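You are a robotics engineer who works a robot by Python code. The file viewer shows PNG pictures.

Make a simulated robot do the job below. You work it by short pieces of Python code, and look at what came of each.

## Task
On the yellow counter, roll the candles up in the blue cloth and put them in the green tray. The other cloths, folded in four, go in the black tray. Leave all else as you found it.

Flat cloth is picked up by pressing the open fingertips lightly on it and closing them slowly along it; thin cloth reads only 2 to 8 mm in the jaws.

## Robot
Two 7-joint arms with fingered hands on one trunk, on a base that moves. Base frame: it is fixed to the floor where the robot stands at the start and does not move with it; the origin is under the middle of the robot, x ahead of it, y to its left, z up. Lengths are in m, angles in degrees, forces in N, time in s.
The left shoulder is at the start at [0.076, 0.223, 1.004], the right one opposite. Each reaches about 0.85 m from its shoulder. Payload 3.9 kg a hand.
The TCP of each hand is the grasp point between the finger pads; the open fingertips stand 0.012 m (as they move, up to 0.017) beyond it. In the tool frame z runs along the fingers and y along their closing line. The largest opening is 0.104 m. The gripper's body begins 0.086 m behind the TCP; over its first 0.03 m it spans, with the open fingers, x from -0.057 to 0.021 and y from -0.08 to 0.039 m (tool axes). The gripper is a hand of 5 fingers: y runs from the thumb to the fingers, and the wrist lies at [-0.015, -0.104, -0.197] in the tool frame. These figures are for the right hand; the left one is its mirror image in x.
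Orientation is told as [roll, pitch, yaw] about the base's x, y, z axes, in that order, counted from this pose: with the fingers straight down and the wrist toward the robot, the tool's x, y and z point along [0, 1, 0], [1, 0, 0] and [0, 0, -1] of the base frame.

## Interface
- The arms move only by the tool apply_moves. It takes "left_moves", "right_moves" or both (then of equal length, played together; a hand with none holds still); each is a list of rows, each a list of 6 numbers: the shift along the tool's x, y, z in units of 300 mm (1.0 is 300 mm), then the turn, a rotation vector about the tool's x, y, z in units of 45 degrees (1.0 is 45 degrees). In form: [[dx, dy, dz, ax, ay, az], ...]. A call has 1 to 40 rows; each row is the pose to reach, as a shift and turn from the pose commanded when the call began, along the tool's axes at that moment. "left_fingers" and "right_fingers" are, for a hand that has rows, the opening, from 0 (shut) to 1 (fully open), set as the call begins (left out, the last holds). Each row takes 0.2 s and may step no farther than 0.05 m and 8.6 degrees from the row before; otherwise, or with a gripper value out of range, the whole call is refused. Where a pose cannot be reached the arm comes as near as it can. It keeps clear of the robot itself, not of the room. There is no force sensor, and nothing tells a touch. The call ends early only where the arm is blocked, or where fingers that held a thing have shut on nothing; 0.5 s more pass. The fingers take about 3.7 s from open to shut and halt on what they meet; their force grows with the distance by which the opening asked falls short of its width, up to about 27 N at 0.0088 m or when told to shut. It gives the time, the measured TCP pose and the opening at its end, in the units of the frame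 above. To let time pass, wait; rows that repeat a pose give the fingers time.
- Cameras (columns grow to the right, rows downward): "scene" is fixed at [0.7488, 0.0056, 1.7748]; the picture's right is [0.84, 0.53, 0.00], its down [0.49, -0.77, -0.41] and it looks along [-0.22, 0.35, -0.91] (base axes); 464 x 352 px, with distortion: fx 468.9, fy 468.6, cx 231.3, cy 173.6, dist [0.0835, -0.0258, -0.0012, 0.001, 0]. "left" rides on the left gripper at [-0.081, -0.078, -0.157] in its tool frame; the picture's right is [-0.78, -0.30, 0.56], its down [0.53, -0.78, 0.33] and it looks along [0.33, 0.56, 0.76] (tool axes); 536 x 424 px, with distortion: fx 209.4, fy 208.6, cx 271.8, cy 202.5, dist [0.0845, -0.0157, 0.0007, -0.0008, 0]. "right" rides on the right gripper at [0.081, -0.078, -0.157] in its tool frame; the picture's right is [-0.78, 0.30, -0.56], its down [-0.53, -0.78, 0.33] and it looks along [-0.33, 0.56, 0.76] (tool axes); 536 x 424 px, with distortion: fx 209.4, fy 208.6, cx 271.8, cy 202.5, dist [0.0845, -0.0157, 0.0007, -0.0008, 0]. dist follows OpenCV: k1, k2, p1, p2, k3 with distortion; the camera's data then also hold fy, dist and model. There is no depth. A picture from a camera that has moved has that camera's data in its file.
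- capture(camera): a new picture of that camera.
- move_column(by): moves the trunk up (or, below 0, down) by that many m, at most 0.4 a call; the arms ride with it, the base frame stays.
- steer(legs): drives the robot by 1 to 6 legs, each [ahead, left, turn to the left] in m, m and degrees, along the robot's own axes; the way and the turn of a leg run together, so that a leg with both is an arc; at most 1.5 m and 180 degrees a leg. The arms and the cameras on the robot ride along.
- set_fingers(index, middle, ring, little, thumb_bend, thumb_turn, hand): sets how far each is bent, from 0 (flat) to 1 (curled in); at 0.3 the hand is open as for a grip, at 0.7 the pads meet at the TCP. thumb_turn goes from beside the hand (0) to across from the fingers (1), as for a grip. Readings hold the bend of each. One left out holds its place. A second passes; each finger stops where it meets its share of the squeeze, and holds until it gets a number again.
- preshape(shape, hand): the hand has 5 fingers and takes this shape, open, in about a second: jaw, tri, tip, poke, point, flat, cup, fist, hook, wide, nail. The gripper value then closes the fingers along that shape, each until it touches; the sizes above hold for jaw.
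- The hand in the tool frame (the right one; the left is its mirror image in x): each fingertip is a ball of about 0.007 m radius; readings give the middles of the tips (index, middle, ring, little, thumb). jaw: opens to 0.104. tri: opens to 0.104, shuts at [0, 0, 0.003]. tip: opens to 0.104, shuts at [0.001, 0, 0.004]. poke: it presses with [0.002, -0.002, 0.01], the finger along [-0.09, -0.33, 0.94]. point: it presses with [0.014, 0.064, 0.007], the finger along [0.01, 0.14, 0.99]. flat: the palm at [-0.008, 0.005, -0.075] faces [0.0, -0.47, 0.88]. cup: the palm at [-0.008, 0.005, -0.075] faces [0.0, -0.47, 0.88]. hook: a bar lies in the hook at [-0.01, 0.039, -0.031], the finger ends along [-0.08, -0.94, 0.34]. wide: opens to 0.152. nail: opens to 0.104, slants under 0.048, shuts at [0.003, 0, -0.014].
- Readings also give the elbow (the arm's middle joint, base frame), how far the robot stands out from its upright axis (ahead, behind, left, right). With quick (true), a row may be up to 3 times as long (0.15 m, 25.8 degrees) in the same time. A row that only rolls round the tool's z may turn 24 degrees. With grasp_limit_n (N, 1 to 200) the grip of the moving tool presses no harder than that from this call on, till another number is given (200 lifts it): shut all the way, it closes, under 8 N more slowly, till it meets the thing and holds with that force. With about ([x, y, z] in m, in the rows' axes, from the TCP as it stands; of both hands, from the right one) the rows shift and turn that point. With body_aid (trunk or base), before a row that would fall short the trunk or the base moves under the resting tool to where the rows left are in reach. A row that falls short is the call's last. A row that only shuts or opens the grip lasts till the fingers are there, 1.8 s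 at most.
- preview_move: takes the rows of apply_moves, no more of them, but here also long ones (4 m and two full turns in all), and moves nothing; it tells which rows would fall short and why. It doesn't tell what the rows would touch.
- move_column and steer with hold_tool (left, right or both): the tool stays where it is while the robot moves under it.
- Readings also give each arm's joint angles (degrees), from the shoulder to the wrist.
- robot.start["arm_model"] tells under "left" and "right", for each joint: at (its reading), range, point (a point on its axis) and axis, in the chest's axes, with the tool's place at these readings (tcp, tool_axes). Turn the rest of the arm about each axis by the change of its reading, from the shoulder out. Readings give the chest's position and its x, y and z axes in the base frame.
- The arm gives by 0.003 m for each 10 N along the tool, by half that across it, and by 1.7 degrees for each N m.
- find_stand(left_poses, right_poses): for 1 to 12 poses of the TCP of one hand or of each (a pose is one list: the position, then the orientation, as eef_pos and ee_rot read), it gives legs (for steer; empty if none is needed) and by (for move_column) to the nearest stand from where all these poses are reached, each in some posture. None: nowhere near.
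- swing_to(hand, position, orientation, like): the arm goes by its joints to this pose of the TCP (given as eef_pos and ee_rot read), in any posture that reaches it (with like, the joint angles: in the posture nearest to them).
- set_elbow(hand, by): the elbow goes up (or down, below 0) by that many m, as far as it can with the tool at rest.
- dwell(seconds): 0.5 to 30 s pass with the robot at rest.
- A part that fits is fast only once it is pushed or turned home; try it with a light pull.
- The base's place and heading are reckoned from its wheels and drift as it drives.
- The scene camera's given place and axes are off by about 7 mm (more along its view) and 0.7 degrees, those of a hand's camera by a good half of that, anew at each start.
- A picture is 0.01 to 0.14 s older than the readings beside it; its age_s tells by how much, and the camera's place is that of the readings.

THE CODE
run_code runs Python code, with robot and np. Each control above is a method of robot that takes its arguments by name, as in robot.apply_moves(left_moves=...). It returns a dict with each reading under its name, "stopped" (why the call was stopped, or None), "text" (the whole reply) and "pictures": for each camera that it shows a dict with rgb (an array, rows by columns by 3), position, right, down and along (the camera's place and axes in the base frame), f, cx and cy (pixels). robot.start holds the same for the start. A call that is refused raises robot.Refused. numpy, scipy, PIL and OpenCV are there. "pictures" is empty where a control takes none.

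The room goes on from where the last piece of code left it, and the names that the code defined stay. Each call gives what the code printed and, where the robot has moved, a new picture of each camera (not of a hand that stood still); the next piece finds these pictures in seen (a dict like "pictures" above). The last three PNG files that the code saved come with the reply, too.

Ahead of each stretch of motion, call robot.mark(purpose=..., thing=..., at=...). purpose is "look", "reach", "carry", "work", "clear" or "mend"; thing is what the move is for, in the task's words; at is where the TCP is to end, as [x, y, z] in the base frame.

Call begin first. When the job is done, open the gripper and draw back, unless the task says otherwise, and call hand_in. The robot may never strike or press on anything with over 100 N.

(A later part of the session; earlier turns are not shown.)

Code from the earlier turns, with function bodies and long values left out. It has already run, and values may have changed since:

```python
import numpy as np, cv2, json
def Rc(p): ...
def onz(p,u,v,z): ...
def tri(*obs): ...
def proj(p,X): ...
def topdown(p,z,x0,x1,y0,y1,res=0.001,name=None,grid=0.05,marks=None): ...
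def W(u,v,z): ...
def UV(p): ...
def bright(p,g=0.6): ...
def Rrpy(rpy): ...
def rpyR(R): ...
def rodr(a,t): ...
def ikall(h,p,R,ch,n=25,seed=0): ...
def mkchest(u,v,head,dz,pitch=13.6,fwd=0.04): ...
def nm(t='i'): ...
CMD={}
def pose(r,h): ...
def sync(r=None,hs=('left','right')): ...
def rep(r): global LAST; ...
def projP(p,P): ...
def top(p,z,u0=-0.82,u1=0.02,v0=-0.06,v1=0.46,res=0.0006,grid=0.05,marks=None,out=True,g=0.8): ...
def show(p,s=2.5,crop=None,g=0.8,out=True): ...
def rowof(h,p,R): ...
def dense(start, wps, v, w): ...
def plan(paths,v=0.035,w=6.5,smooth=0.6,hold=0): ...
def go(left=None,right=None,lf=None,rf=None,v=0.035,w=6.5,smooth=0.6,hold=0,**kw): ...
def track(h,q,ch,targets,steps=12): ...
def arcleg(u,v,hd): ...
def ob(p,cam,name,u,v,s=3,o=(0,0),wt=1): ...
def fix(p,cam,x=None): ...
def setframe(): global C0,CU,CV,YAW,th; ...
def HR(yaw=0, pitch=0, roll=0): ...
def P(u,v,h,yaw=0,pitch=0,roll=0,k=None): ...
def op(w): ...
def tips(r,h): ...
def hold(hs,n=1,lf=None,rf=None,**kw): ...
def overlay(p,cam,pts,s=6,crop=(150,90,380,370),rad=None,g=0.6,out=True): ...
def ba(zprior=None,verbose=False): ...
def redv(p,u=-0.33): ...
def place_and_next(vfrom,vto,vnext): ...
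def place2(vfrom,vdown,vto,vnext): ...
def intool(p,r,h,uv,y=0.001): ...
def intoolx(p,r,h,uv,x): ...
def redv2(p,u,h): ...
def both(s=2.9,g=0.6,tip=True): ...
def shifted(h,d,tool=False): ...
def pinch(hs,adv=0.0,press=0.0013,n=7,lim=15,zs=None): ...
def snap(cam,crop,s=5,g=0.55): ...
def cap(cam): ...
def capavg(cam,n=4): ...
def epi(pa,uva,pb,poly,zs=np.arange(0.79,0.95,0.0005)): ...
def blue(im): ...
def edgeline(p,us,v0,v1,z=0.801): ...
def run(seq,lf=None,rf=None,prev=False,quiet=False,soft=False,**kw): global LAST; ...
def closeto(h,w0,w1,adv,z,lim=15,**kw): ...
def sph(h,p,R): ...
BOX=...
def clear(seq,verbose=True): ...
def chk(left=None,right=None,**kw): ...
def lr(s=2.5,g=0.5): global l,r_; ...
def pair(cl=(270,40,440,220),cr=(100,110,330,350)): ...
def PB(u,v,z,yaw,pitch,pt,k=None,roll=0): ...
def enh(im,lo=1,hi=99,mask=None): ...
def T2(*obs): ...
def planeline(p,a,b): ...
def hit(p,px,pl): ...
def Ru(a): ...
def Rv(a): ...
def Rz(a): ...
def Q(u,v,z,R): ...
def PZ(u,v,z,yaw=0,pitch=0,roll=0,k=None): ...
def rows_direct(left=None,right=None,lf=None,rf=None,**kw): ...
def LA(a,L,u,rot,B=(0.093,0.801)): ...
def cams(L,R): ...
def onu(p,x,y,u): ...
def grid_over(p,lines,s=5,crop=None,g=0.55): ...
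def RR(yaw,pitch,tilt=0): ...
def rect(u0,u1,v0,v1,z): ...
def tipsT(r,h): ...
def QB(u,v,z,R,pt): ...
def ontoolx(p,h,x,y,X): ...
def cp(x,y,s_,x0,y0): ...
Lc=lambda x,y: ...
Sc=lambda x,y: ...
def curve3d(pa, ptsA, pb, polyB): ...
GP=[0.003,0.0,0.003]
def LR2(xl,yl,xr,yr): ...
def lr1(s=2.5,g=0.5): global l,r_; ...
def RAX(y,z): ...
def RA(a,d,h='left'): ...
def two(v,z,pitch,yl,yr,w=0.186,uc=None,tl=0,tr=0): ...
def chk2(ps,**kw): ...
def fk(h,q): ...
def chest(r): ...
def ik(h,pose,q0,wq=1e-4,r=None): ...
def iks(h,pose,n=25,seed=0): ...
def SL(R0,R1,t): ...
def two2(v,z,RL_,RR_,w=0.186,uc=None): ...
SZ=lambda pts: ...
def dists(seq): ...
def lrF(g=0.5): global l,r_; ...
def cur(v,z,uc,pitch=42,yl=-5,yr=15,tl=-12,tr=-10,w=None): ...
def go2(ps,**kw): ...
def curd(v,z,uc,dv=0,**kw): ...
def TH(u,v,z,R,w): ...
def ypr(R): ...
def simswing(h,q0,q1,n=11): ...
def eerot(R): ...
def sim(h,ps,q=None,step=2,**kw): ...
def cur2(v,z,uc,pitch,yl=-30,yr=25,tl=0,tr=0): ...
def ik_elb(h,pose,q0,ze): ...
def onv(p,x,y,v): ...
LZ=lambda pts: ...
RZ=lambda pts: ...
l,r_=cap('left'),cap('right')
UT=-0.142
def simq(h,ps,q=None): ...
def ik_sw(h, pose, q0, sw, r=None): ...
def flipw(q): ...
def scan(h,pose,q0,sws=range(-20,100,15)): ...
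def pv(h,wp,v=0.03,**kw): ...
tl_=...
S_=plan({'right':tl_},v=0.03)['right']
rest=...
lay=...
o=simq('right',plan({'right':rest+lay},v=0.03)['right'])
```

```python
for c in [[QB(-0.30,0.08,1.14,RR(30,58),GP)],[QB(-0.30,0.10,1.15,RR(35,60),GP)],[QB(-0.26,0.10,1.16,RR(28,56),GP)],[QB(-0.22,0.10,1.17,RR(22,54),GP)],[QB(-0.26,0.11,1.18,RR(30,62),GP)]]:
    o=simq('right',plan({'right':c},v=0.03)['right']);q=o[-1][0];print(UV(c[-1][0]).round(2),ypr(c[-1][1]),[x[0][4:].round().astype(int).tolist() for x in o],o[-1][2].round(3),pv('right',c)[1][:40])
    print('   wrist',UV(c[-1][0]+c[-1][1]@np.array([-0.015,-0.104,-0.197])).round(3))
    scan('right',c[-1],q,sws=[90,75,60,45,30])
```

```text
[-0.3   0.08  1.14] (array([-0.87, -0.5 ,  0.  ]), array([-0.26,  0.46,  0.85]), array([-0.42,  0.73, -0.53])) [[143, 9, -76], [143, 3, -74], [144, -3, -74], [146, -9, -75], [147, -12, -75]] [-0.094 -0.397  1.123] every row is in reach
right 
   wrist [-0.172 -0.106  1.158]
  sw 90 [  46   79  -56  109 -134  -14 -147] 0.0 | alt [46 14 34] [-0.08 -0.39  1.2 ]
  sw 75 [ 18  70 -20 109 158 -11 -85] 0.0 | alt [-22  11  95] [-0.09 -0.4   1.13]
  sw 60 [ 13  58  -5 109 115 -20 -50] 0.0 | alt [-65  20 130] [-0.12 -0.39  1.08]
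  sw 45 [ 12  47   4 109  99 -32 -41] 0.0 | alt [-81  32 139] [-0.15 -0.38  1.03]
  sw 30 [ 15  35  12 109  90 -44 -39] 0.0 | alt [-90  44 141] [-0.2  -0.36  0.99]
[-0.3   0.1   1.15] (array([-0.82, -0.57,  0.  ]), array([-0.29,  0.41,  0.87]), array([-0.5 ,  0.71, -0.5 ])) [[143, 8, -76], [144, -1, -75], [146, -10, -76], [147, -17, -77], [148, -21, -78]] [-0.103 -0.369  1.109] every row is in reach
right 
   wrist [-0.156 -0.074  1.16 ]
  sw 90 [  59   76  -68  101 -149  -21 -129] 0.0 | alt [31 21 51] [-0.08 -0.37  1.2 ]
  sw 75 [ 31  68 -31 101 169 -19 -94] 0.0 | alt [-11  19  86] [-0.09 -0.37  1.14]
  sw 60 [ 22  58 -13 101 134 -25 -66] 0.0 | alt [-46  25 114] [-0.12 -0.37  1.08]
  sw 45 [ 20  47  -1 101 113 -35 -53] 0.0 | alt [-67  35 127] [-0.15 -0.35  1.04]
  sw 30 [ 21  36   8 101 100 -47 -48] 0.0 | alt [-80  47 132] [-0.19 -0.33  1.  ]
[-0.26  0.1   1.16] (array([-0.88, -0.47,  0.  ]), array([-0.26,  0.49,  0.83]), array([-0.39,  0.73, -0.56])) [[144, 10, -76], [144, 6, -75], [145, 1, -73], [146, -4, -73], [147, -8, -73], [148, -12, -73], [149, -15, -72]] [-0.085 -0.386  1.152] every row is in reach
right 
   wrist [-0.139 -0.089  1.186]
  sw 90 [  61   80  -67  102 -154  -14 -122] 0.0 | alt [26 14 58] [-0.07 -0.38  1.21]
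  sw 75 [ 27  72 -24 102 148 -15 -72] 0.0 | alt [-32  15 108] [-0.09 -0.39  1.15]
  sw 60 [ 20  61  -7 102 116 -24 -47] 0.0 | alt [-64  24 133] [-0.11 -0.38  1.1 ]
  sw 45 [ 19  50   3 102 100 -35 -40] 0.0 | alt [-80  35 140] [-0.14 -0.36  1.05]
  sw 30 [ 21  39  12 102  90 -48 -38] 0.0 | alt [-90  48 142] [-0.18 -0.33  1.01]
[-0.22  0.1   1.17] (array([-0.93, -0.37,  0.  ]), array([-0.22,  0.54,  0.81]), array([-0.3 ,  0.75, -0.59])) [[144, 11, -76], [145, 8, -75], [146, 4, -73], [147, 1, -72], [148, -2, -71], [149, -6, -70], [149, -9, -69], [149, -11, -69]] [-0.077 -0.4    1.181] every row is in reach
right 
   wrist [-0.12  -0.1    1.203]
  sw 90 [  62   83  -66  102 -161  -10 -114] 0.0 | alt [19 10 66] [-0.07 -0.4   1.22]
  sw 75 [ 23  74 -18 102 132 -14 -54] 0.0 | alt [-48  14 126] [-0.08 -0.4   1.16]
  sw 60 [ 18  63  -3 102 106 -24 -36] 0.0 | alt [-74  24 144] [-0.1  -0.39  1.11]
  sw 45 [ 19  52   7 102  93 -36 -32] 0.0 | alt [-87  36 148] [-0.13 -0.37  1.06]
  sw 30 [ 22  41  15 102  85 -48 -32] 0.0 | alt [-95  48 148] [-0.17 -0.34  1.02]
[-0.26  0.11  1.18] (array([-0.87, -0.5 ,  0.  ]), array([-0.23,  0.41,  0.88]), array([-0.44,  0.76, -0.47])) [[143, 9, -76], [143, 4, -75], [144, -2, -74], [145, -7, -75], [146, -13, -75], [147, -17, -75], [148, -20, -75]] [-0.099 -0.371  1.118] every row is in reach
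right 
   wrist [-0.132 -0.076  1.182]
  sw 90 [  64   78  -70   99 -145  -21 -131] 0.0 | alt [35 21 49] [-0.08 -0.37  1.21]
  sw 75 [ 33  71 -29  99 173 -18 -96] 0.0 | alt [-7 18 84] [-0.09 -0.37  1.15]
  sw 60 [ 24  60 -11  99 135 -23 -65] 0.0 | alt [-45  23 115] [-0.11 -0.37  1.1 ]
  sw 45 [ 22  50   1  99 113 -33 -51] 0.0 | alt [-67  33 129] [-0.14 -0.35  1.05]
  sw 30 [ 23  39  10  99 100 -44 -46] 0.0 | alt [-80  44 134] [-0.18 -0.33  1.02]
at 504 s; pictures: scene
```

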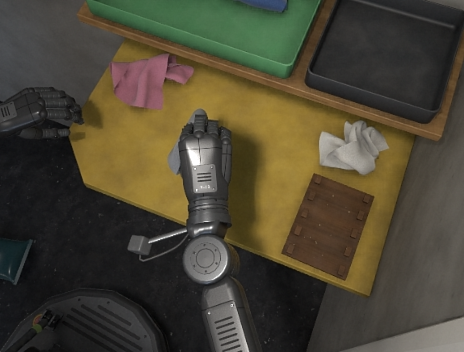

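```python
r=go(right=[QB(-0.315,0.08,1.15,RR(33,59),GP)],v=0.03,soft=True)
if r['right_joint angles'][5]<-8:
    r=robot.set_elbow(hand='right',by=-0.12);rep(r)
rest=[QB(-0.28,0.10,1.23,RR(20,52),GP),QB(-0.22,0.15,1.305,RR(5,44),GP),QB(UT,0.25,1.31,RR(-3,42),GP),QB(UT,0.32,1.295,RR(-3,40),GP)]
print(pv('right',rest+lay))
o=simq('right',plan({'right':rest+lay},v=0.03)['right'])
for x in o[::2]: print(x[0].round().astype(int),round(x[1],4),x[2].round(3))
```

```text
t 505.7 stopped None
  left uvz [-0.6637  0.0609  0.9527] rot [-0.1, -40.3, 56.7] w 0.0304 elb [-1.09 -0.19  1.12] q [54, 56, -87, 117, 147, 24, -82]
  right uvz [-0.3113  0.0795  1.1517] rot [0.6, -59.1, 133.8] w 0.0 elb [-0.1  -0.39  1.12] q [18, 66, -15, 110, 142, -14, -70]
t 507.7 stopped None
  left uvz [-0.6644  0.0612  0.9525] rot [-0.1, -40.3, 56.7] w 0.0304 elb [-1.09 -0.19  1.12] q [54, 56, -87, 117, 147, 24, -82]
  right uvz [-0.3121  0.0803  1.1513] rot [-0.1, -58.9, 134.4] w 0.0 elb [-0.2  -0.35  0.99] q [16, 35, 11, 109, 93, -45, -40]
(21, 'every row is in reach\nright ')
[ 18  37  10 110  88 -44 -34] 0.0 [-0.19  -0.343  1.001]
[ 27  41   7 112  71 -49 -13] 0.0 [-0.17  -0.314  1.033]
[ 41  43   2 108  59 -58  -1] 0.0 [-0.159 -0.275  1.073]
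[ 55  43  -5 100  50 -66   4] 0.0 [-0.159 -0.236  1.118]
[ 63  40  -9  87  46 -64   1] 0.0 [-0.169 -0.21   1.144]
[ 71  37 -13  71  44 -59  -5] 0.0 [-0.183 -0.185  1.172]
[ 80  31 -16  51  43 -52 -13] 0.0 [-0.211 -0.155  1.21 ]
[ 82  27 -16  39  44 -45 -19] 0.0 [-0.228 -0.143  1.218]
[ 77  29 -17  44  43 -50 -16] 0.0 [-0.221 -0.151  1.192]
[ 77  30 -20  44  42 -61 -13] 0.0 [-0.216 -0.154  1.194]
[ 82  28 -22  34  40 -66 -15] 0.0 [-0.227 -0.144  1.22 ]
at 508 s; pictures: scene, right
```

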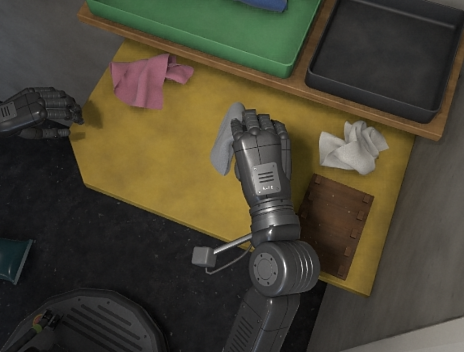

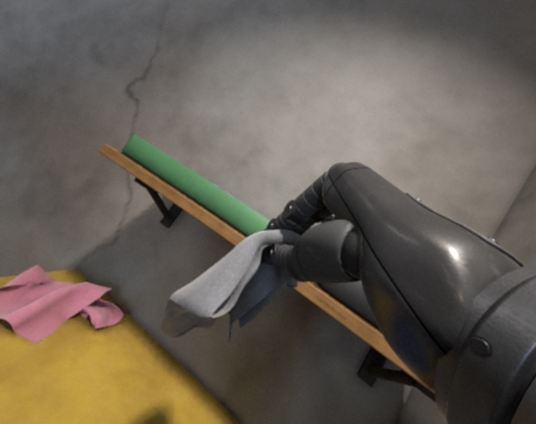

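```python
rest=[QB(-0.28,0.085,1.25,RR(20,52),GP),QB(-0.215,0.135,1.318,RR(5,44),GP),QB(UT,0.24,1.32,RR(-3,40),GP),QB(UT,0.315,1.29,RR(-3,36),GP)]
t_=pv('right',rest);print(t_)
if 'every' in t_[1]:
    r=go(right=rest,v=0.03,soft=True)
    lr()
    s=cap('scene');show(s,5,(280,0,464,150),0.6)
```

```text
(16, 'every row is in reach\nright ')
t 512.5 stopped None
  left uvz [-0.6641  0.0614  0.9523] rot [-0.1, -40.2, 56.7] w 0.0304 elb [-1.09 -0.19  1.12] q [53, 56, -87, 117, 147, 24, -82]
  right uvz [-0.139   0.3133  1.2916] rot [0.1, -36.1, 98.3] w 0.0 elb [-0.23 -0.14  1.25] q [88, 28, -22, 37, 46, -50, -16]
at 513 s; pictures: scene, right, i256.png, im257.png
```

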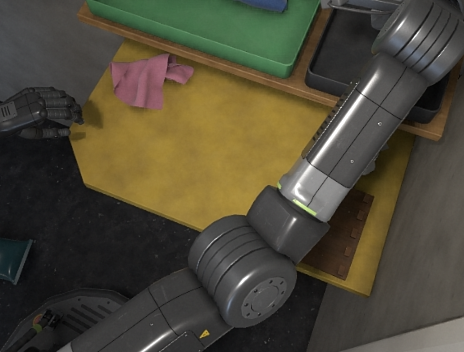

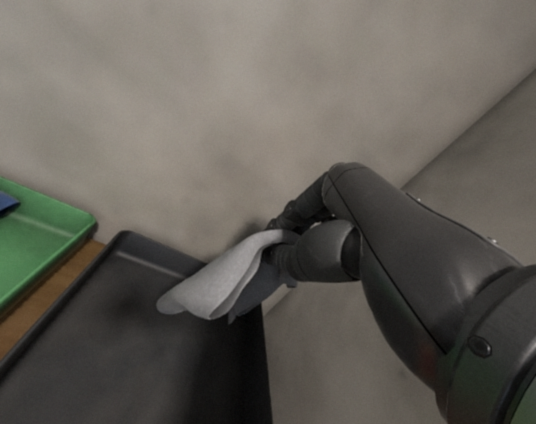

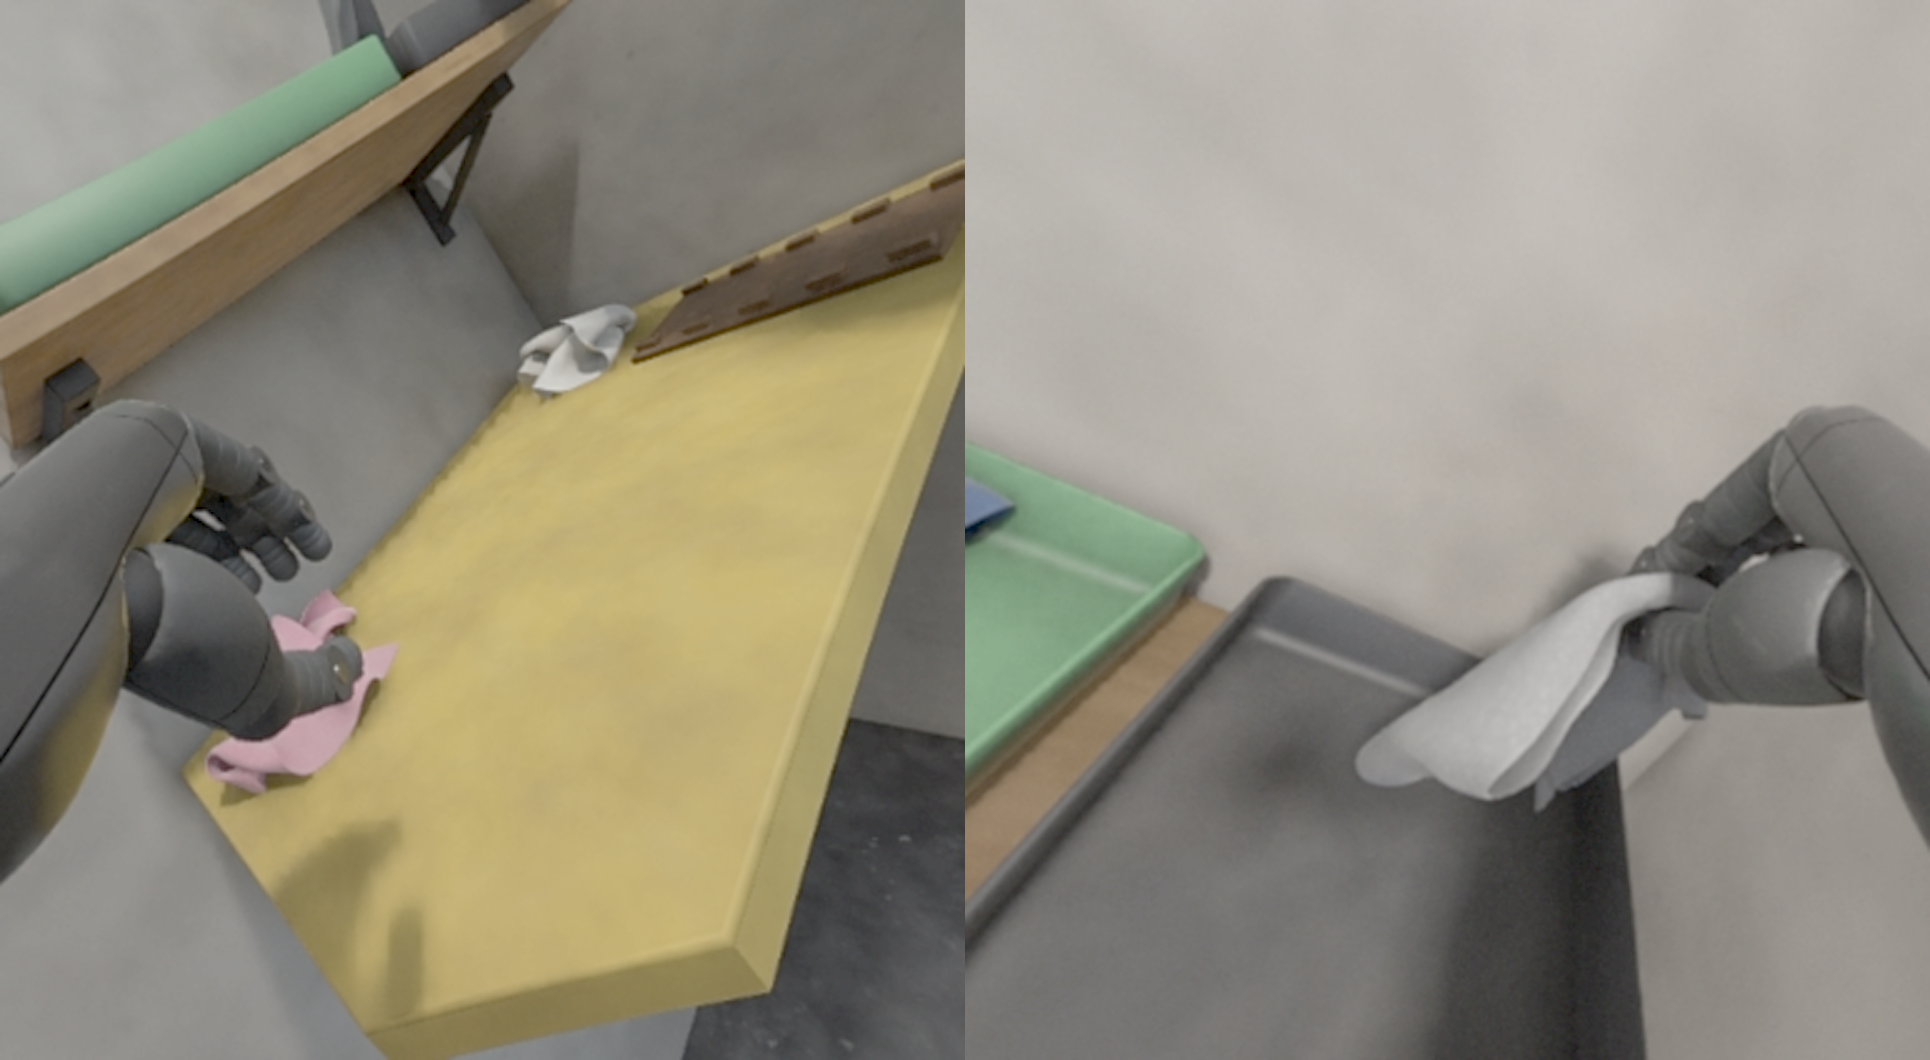

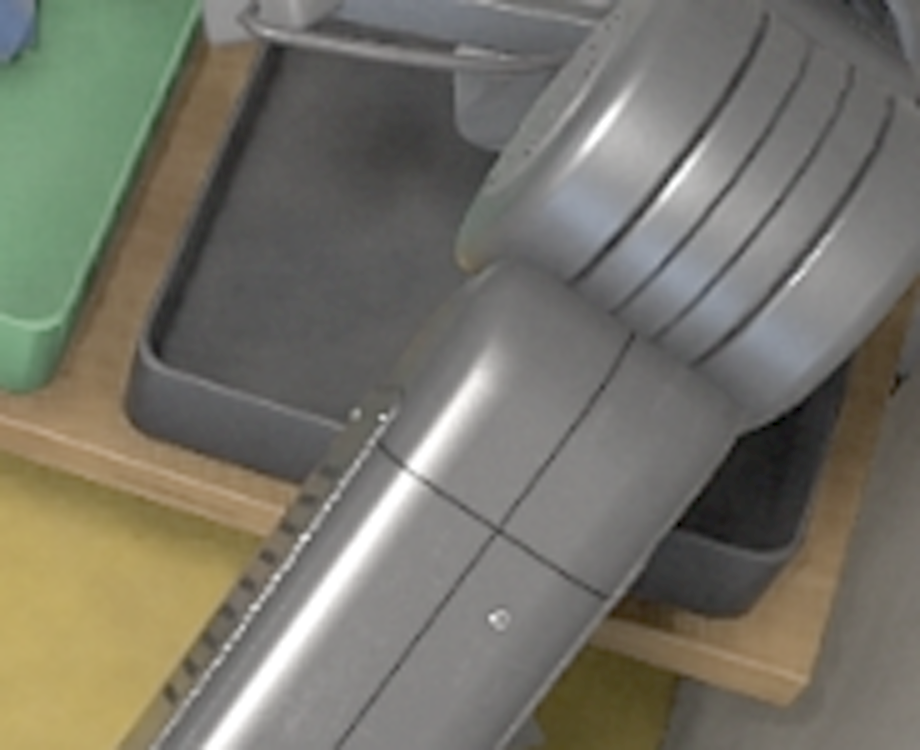

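```python
s=capavg('scene',2)
print(T2((s,*cp(485,146,5,280,0)),(r_,*cp(1497-965,797,2.5,0,0))))
print(T2((s,*cp(485,146,5,280,0)),(r_,*cp(1372-965,783,2.5,0,0))))
print(T2((s,*cp(458,120,5,280,0)),(r_,*cp(1358-965,765,2.5,0,0))))
print(LR2(340,35,1372,783))
show(l,6,(260,0,360,50),0.6)
show(r_,6,(130,200,330,340),0.6)
for z in (1.15,1.17,1.19): print(UV(onz(r_,*cp(1365-965,775,2.5,0,0),z)).round(3),UV(onz(r_,*cp(1540-965,808,2.5,0,0),z+0.03)).round(3))
```

```text
(array([-0.1739,  0.2468,  1.2512]), [0.0087, 0.0087])
(array([-0.1736,  0.3256,  1.1528]), [0.002, 0.002])
(array([-0.1847,  0.3208,  1.1659]), [0.0016, 0.0016])
(array([-0.196 ,  0.2785,  1.2219]), [0.0059, 0.0059])
[-0.178  0.328  1.15 ] [-0.111  0.314  1.18 ]
[-0.183  0.313  1.17 ] [-0.124  0.299  1.2  ]
[-0.188  0.298  1.19 ] [-0.136  0.283  1.22 ]
at 513 s; pictures: im258.png, im259.png
```

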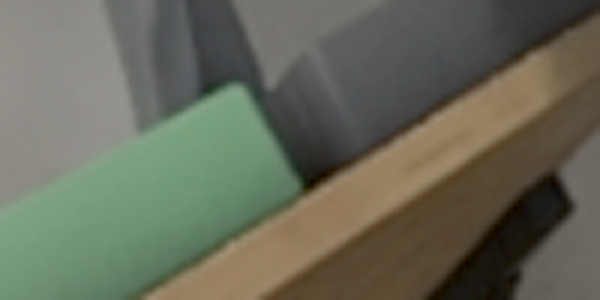

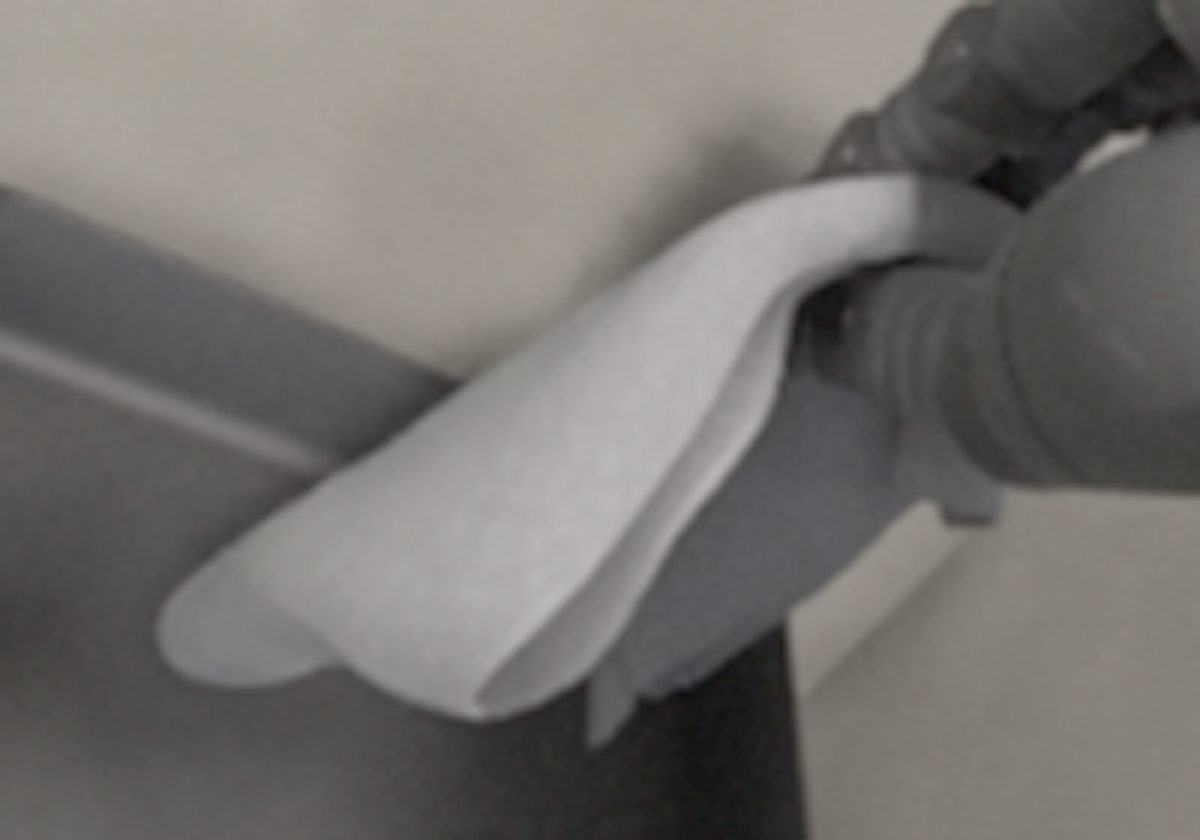

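```python
lay1=[QB(-0.176,0.345,1.280,RR(-3,40),GP),QB(-0.172,0.328,1.252,RR(-3,42),GP),QB(-0.152,0.300,1.218,RR(-3,42),GP)]
lay2=[QB(-0.135,0.278,1.185,RR(-3,32),GP),QB(-0.124,0.268,1.158,RR(-3,16),GP)]
t_=pv('right',lay1+lay2,v=0.015);print(t_)
clear(plan({'right':lay1+lay2},v=0.015))
print(BOX)
if 'every' in t_[1]:
    r=go(right=lay1,v=0.015,soft=True)
    r_=capavg('right',2);show(r_,4,(80,160,380,400),0.55)
    s=cap('scene');show(s,5,(280,0,464,150),0.6)
```

```text
(15, 'every row is in reach\nright ')
clear {('right', 'trayfront'): (0.005, 14, 9)}
{'shelf': ([-0.667, 0.187, 1.113], [-0.025, 0.41, 1.131]), 'brR': ([-0.083, 0.33, 1.03], [-0.05, 0.41, 1.113]), 'brR2': ([-0.083, 0.23, 1.095], [-0.05, 0.41, 1.113]), 'brL': ([-0.66, 0.33, 1.03], [-0.625, 0.41, 1.113]), 'brL2': ([-0.66, 0.23, 1.095], [-0.625, 0.41, 1.113]), 'back': ([-3, 0.407, 0], [1, 1, 3]), 'wall': ([0, -2, 0], [1, 1, 3]), 'counter': ([-0.752, 0, 0.775], [0, 0.41, 0.8]), 'trayfront': ([-0.65, 0.2, 1.131], [-0.03, 0.21, 1.17])}
t 515.3 stopped None
  left uvz [-0.6639  0.0614  0.9523] rot [-0.1, -40.2, 56.7] w 0.0304 elb [-1.09 -0.19  1.12] q [54, 56, -87, 117, 147, 24, -82]
  right uvz [-0.1491  0.2978  1.2197] rot [0.2, -41.9, 98.1] w 0.0 elb [-0.2  -0.17  1.15] q [68, 33, -18, 59, 44, -43, -8]
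at 515 s; pictures: scene, right, im260.png, im261.png
```

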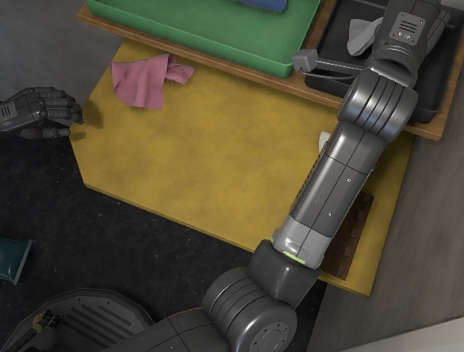

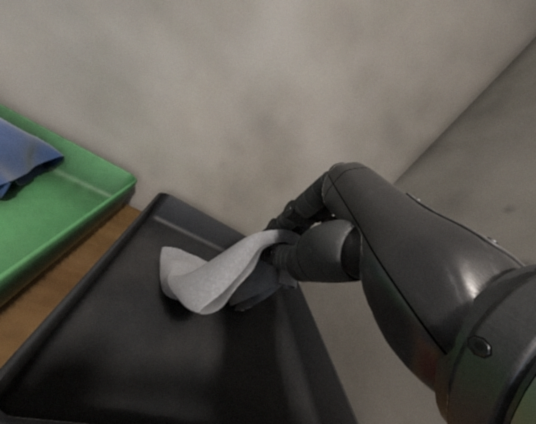

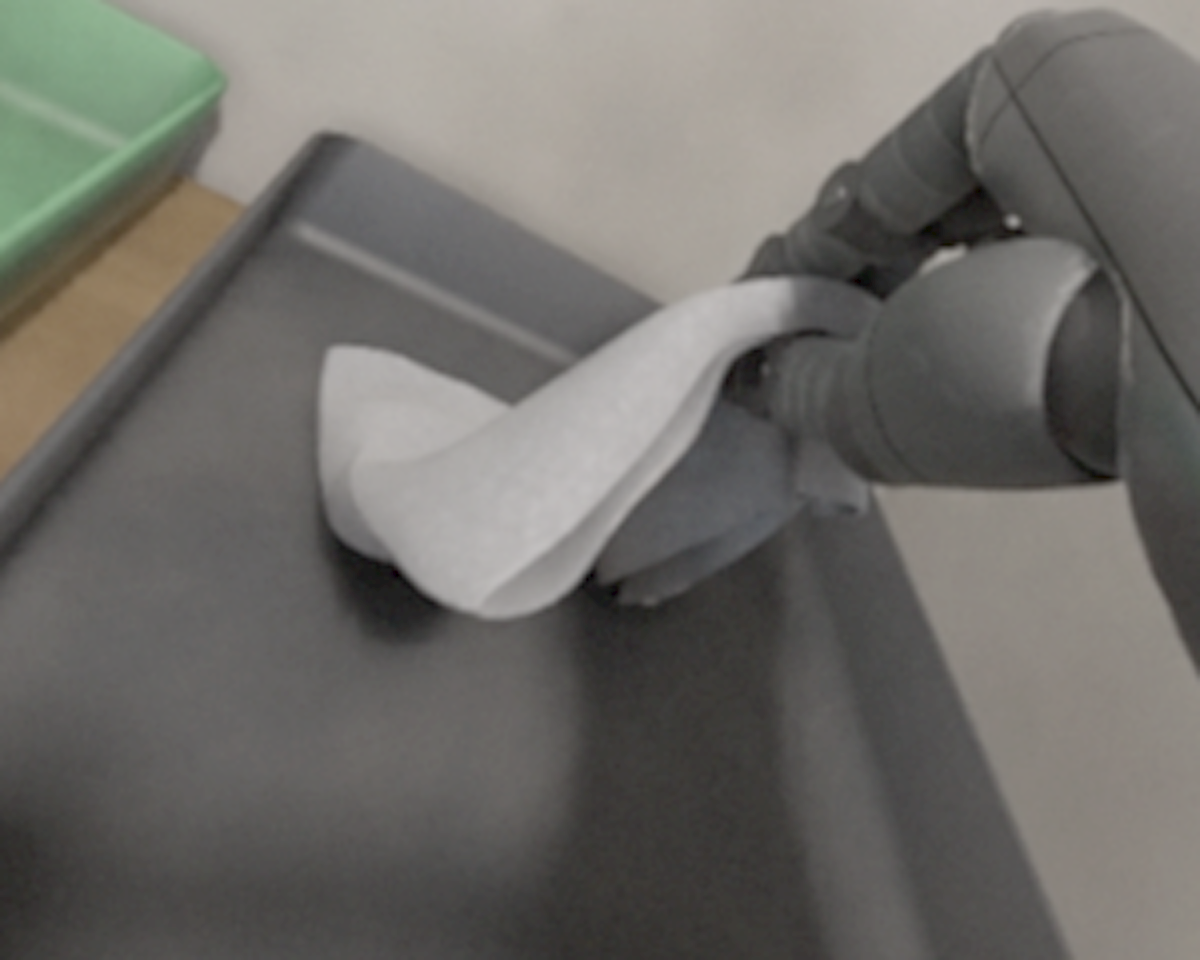

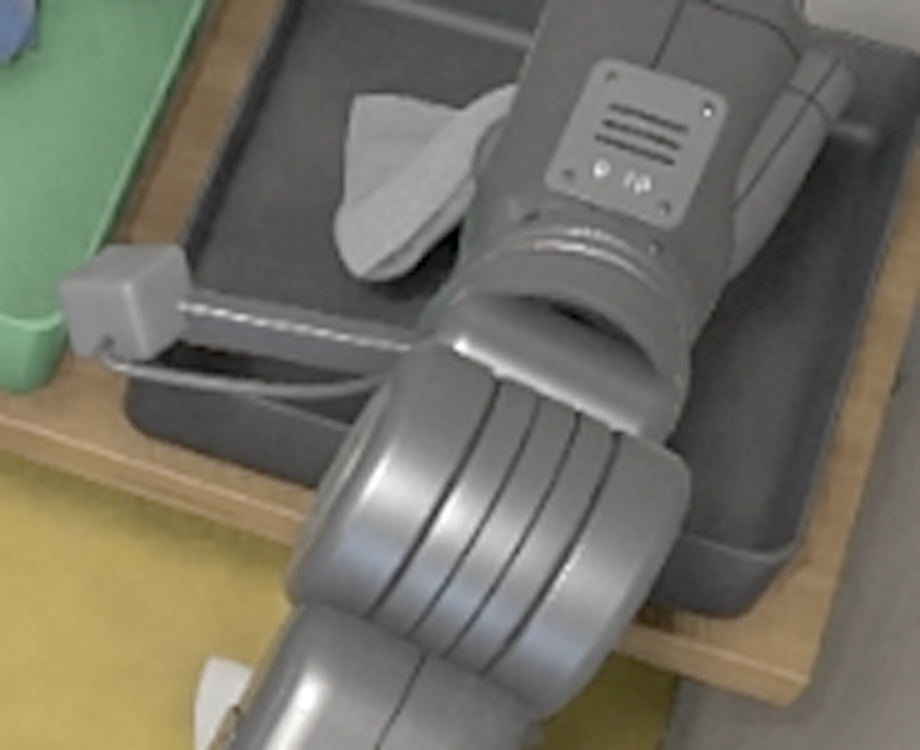

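```python
for x,y in [(335,350),(595,585),(640,602),(800,520)]:
    print(UV(onz(r_,*cp(x,y,4,80,160),1.137)).round(3))
r=go(right=[QB(-0.138,0.278,1.198,RR(-3,40),GP),QB(-0.125,0.266,1.180,RR(-3,32),GP)],v=0.012,soft=True)
clear({'right':[CMD['right']]})
r_=capavg('right',2);show(r_,4,(80,140,380,380),0.55)
s=cap('scene');show(s,5,(280,0,464,150),0.6)
```

```text
[-0.22   0.345  1.137]
[-0.142  0.301  1.137]
[-0.128  0.301  1.137]
[-0.057  0.36   1.137]
t 517.5 stopped None
  left uvz [-0.6637  0.0614  0.9524] rot [-0.1, -40.2, 56.7] w 0.0304 elb [-1.09 -0.19  1.12] q [54, 56, -87, 117, 147, 24, -82]
  right uvz [-0.1226  0.2645  1.1822] rot [0.2, -31.9, 98.5] w 0.0 elb [-0.18 -0.19  1.15] q [67, 37, -19, 59, 48, -53, -9]
clear {('right', 'trayfront'): (0.01, 0, 9)}
at 517 s; pictures: scene, right, im262.png, im263.png
```

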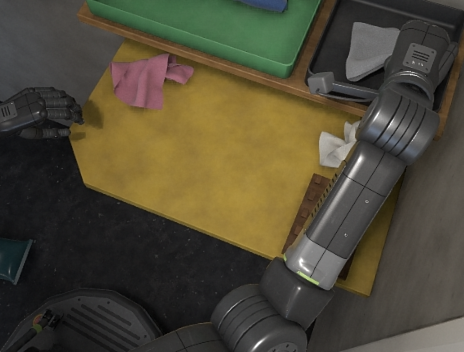

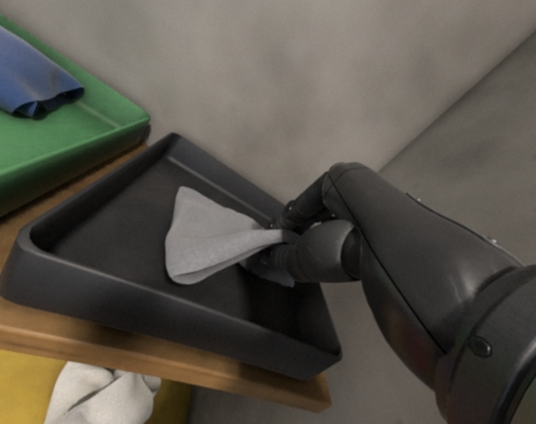

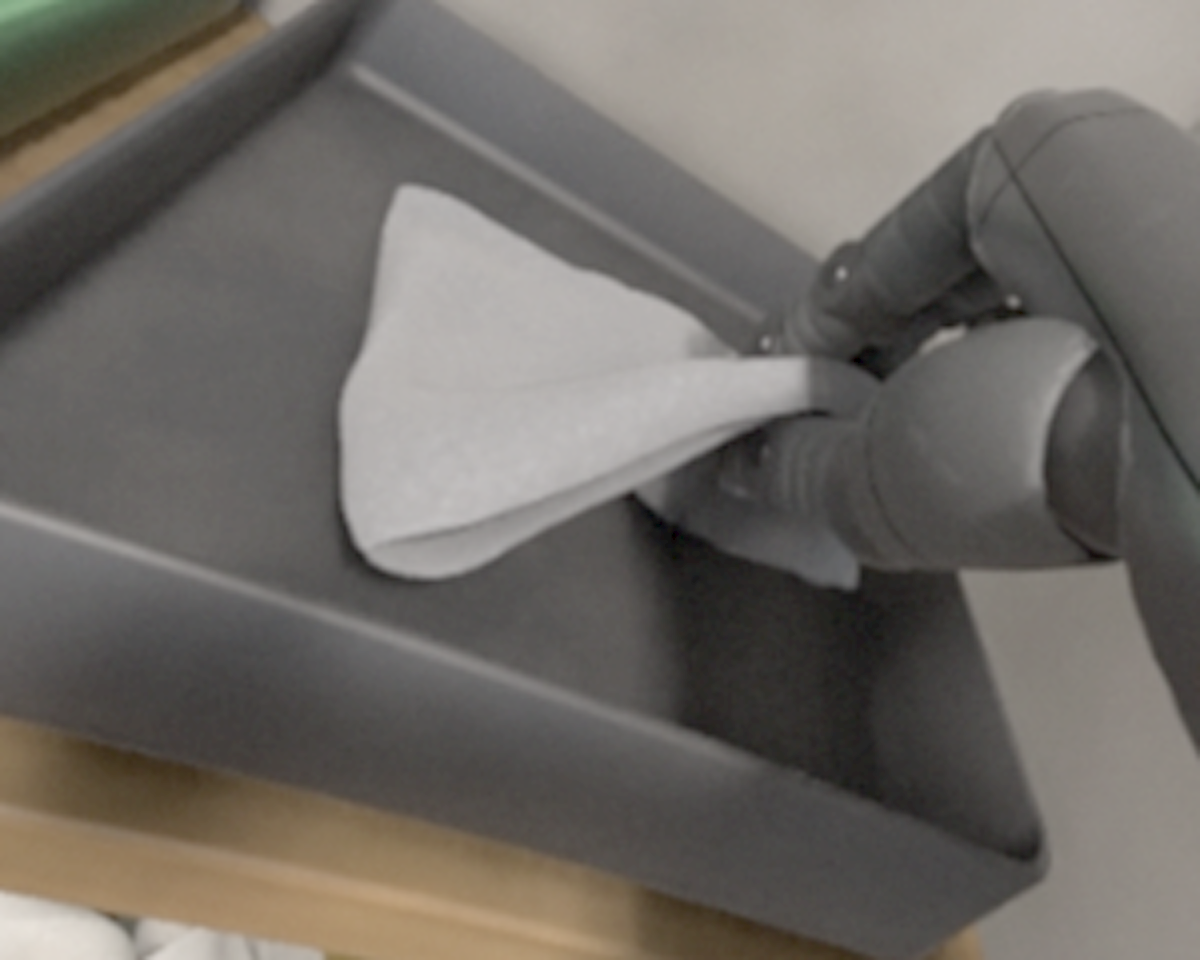

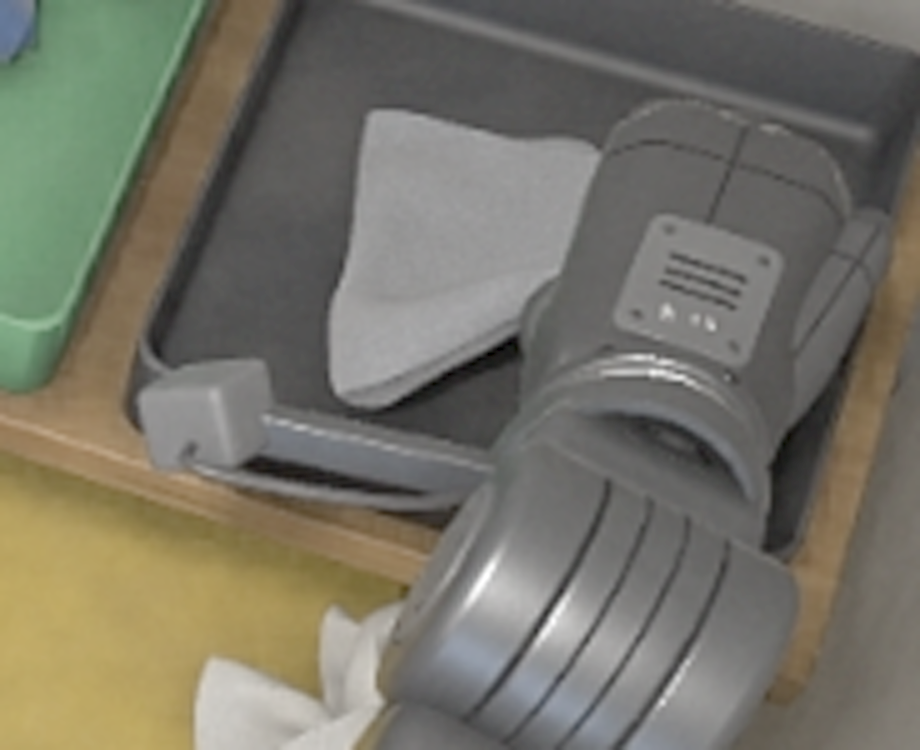

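```python
dn=[QB(-0.119,0.263,1.163,RR(-3,20),GP)]
clear(plan({'right':dn},v=0.012))
r=go(right=dn,v=0.012,soft=True)
r_=capavg('right',2);show(r_,4,(80,140,380,380),0.55)
```

```text
clear {('right', 'trayfront'): (0.004, 2, 9)}
t 518.5 stopped None
  left uvz [-0.6638  0.0614  0.9524] rot [-0.1, -40.2, 56.7] w 0.0304 elb [-1.09 -0.19  1.12] q [54, 56, -87, 117, 147, 24, -82]
  right uvz [-0.1162  0.2623  1.166 ] rot [0.0, -20.2, 98.3] w 0.0 elb [-0.19 -0.17  1.19] q [76, 35, -23, 47, 47, -62, -12]
at 519 s; pictures: scene, right, im264.png
```

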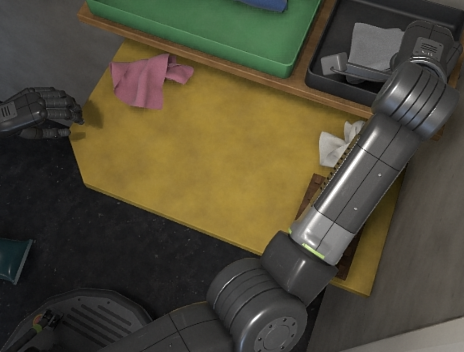

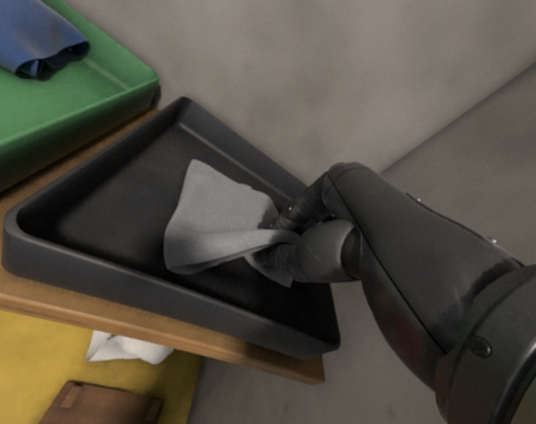

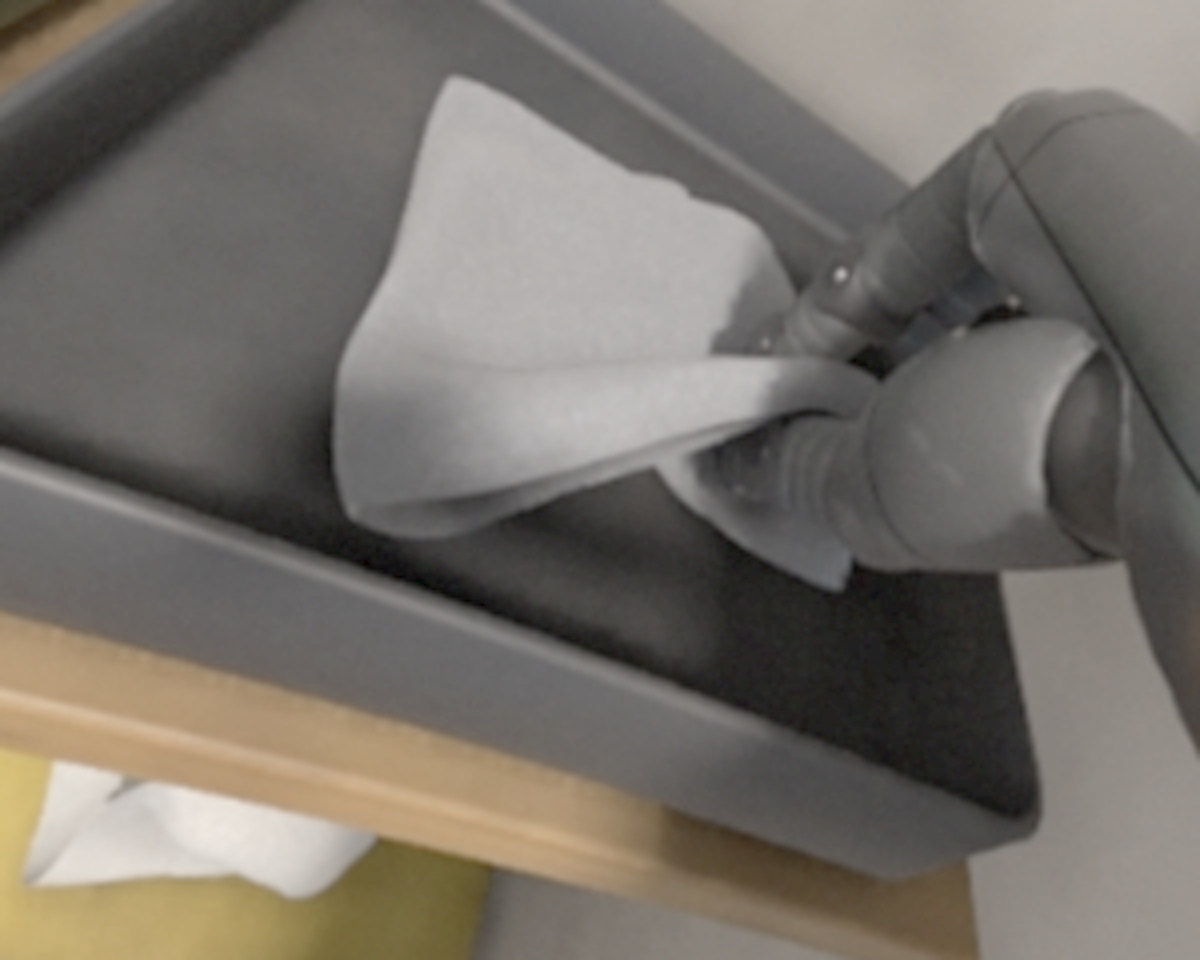

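```python
robot.mark(purpose='clear',thing='grey cloth',at=list(map(float,W(-0.16,0.2,1.26))))
p1=QB(-0.119,0.266,1.172,RR(-3,18),GP)
r=run({'right':[CMD['right'],p1,p1,p1]},rf=op(0.035),soft=True,quiet=True)
r=go(right=[QB(-0.118,0.258,1.195,RR(-3,18),GP),QB(-0.12,0.232,1.228,RR(-3,22),GP)],v=0.014,soft=True)
r_=capavg('right',2);show(r_,4,(80,140,380,380),0.55)
s=cap('scene');show(s,5,(280,0,464,150),0.6)
```

```text
t 522.3 stopped None
  left uvz [-0.6639  0.0612  0.9524] rot [-0.1, -40.2, 56.7] w 0.0304 elb [-1.09 -0.19  1.12] q [54, 56, -87, 117, 147, 24, -82]
  right uvz [-0.1178  0.2306  1.2307] rot [0.0, -21.9, 98.3] w 0.0335 elb [-0.18 -0.18  1.2 ] q [77, 38, -22, 57, 47, -70, -8]
at 522 s; pictures: scene, right, im265.png, im266.png
```

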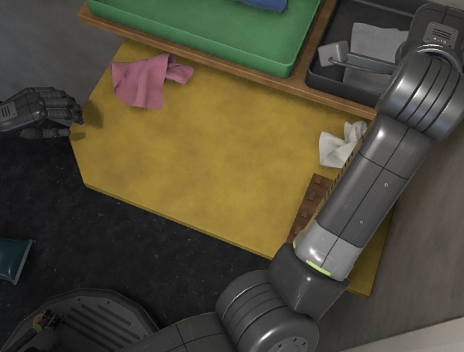

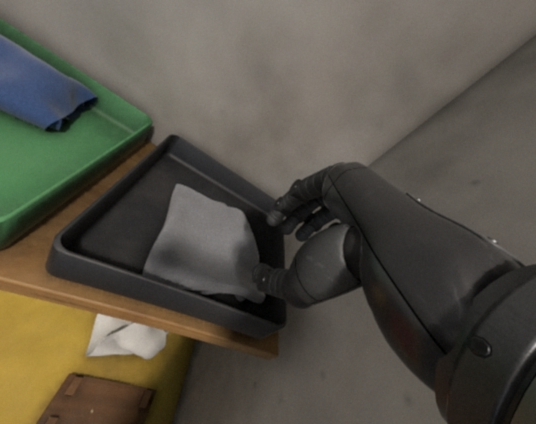

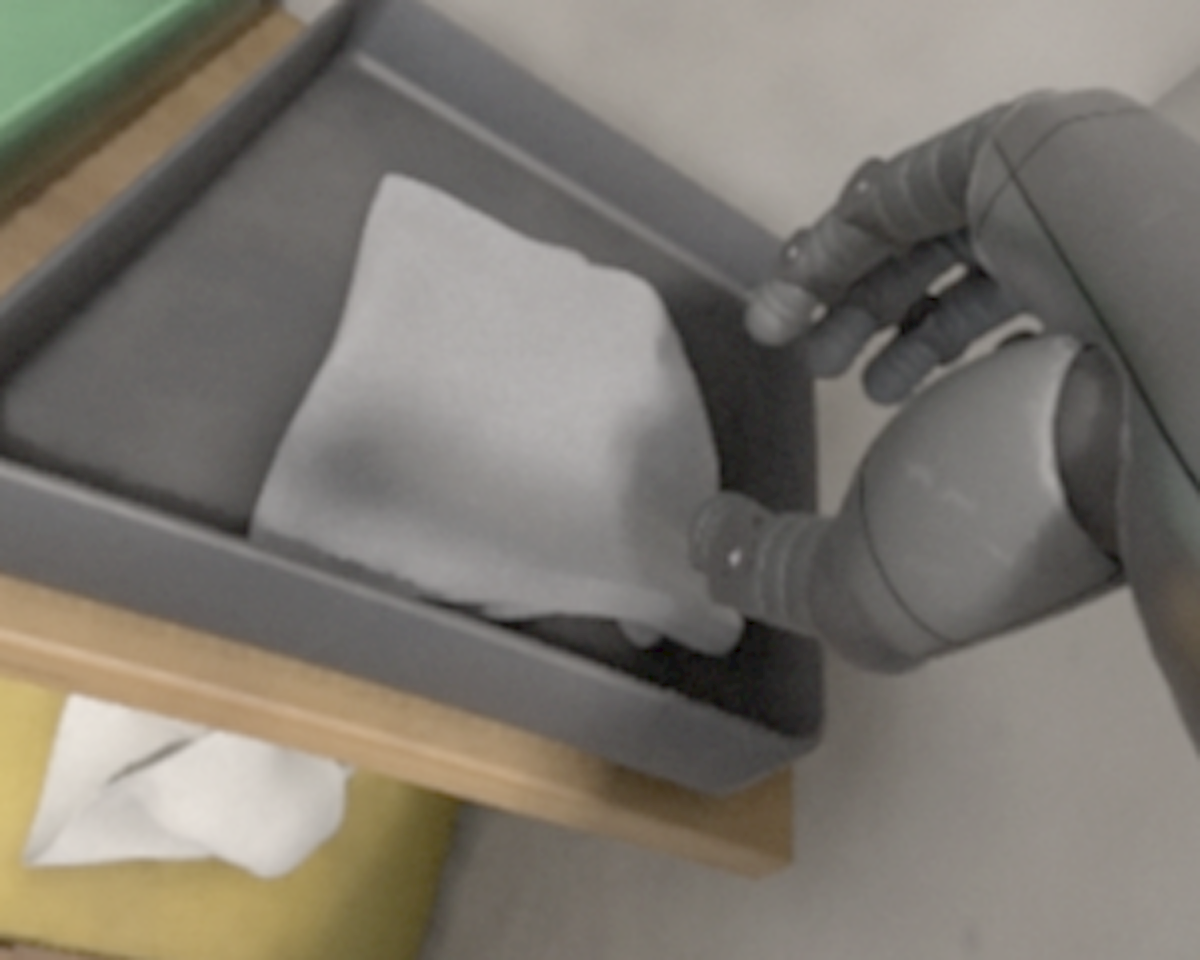

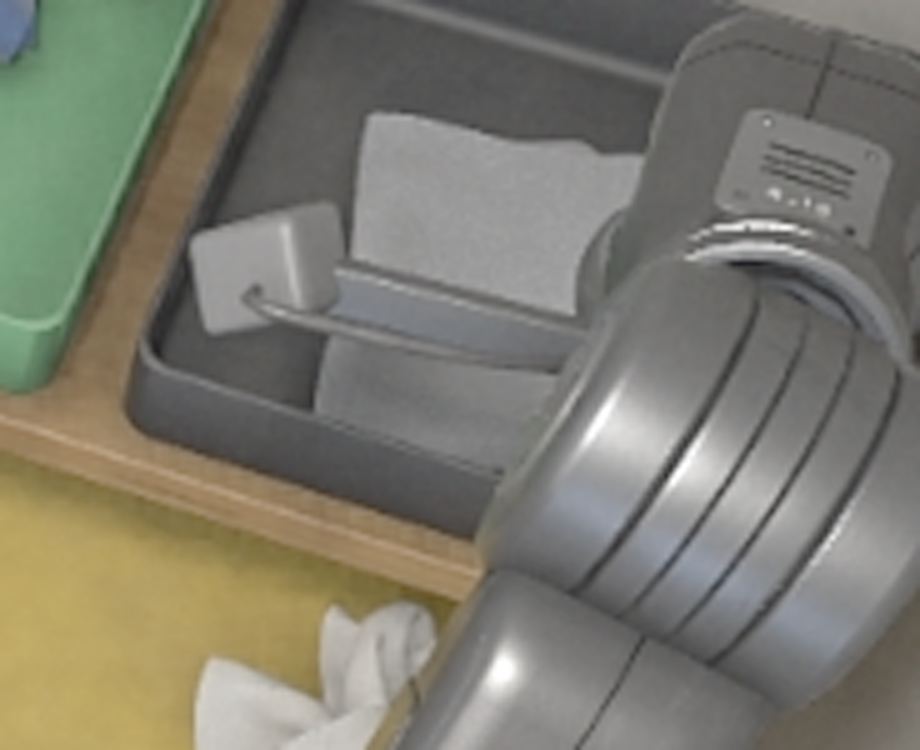

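```python
l=capavg('left',3)
show(l,10,(340,110,420,175),0.8)
show(r_,10,(70,300,190,375),0.8)
import glob
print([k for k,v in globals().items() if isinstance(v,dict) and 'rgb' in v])
```

```text
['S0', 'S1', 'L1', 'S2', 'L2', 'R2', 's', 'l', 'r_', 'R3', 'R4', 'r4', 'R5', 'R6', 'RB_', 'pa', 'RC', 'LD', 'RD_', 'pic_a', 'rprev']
at 522 s; pictures: im267.png, im268.png
```

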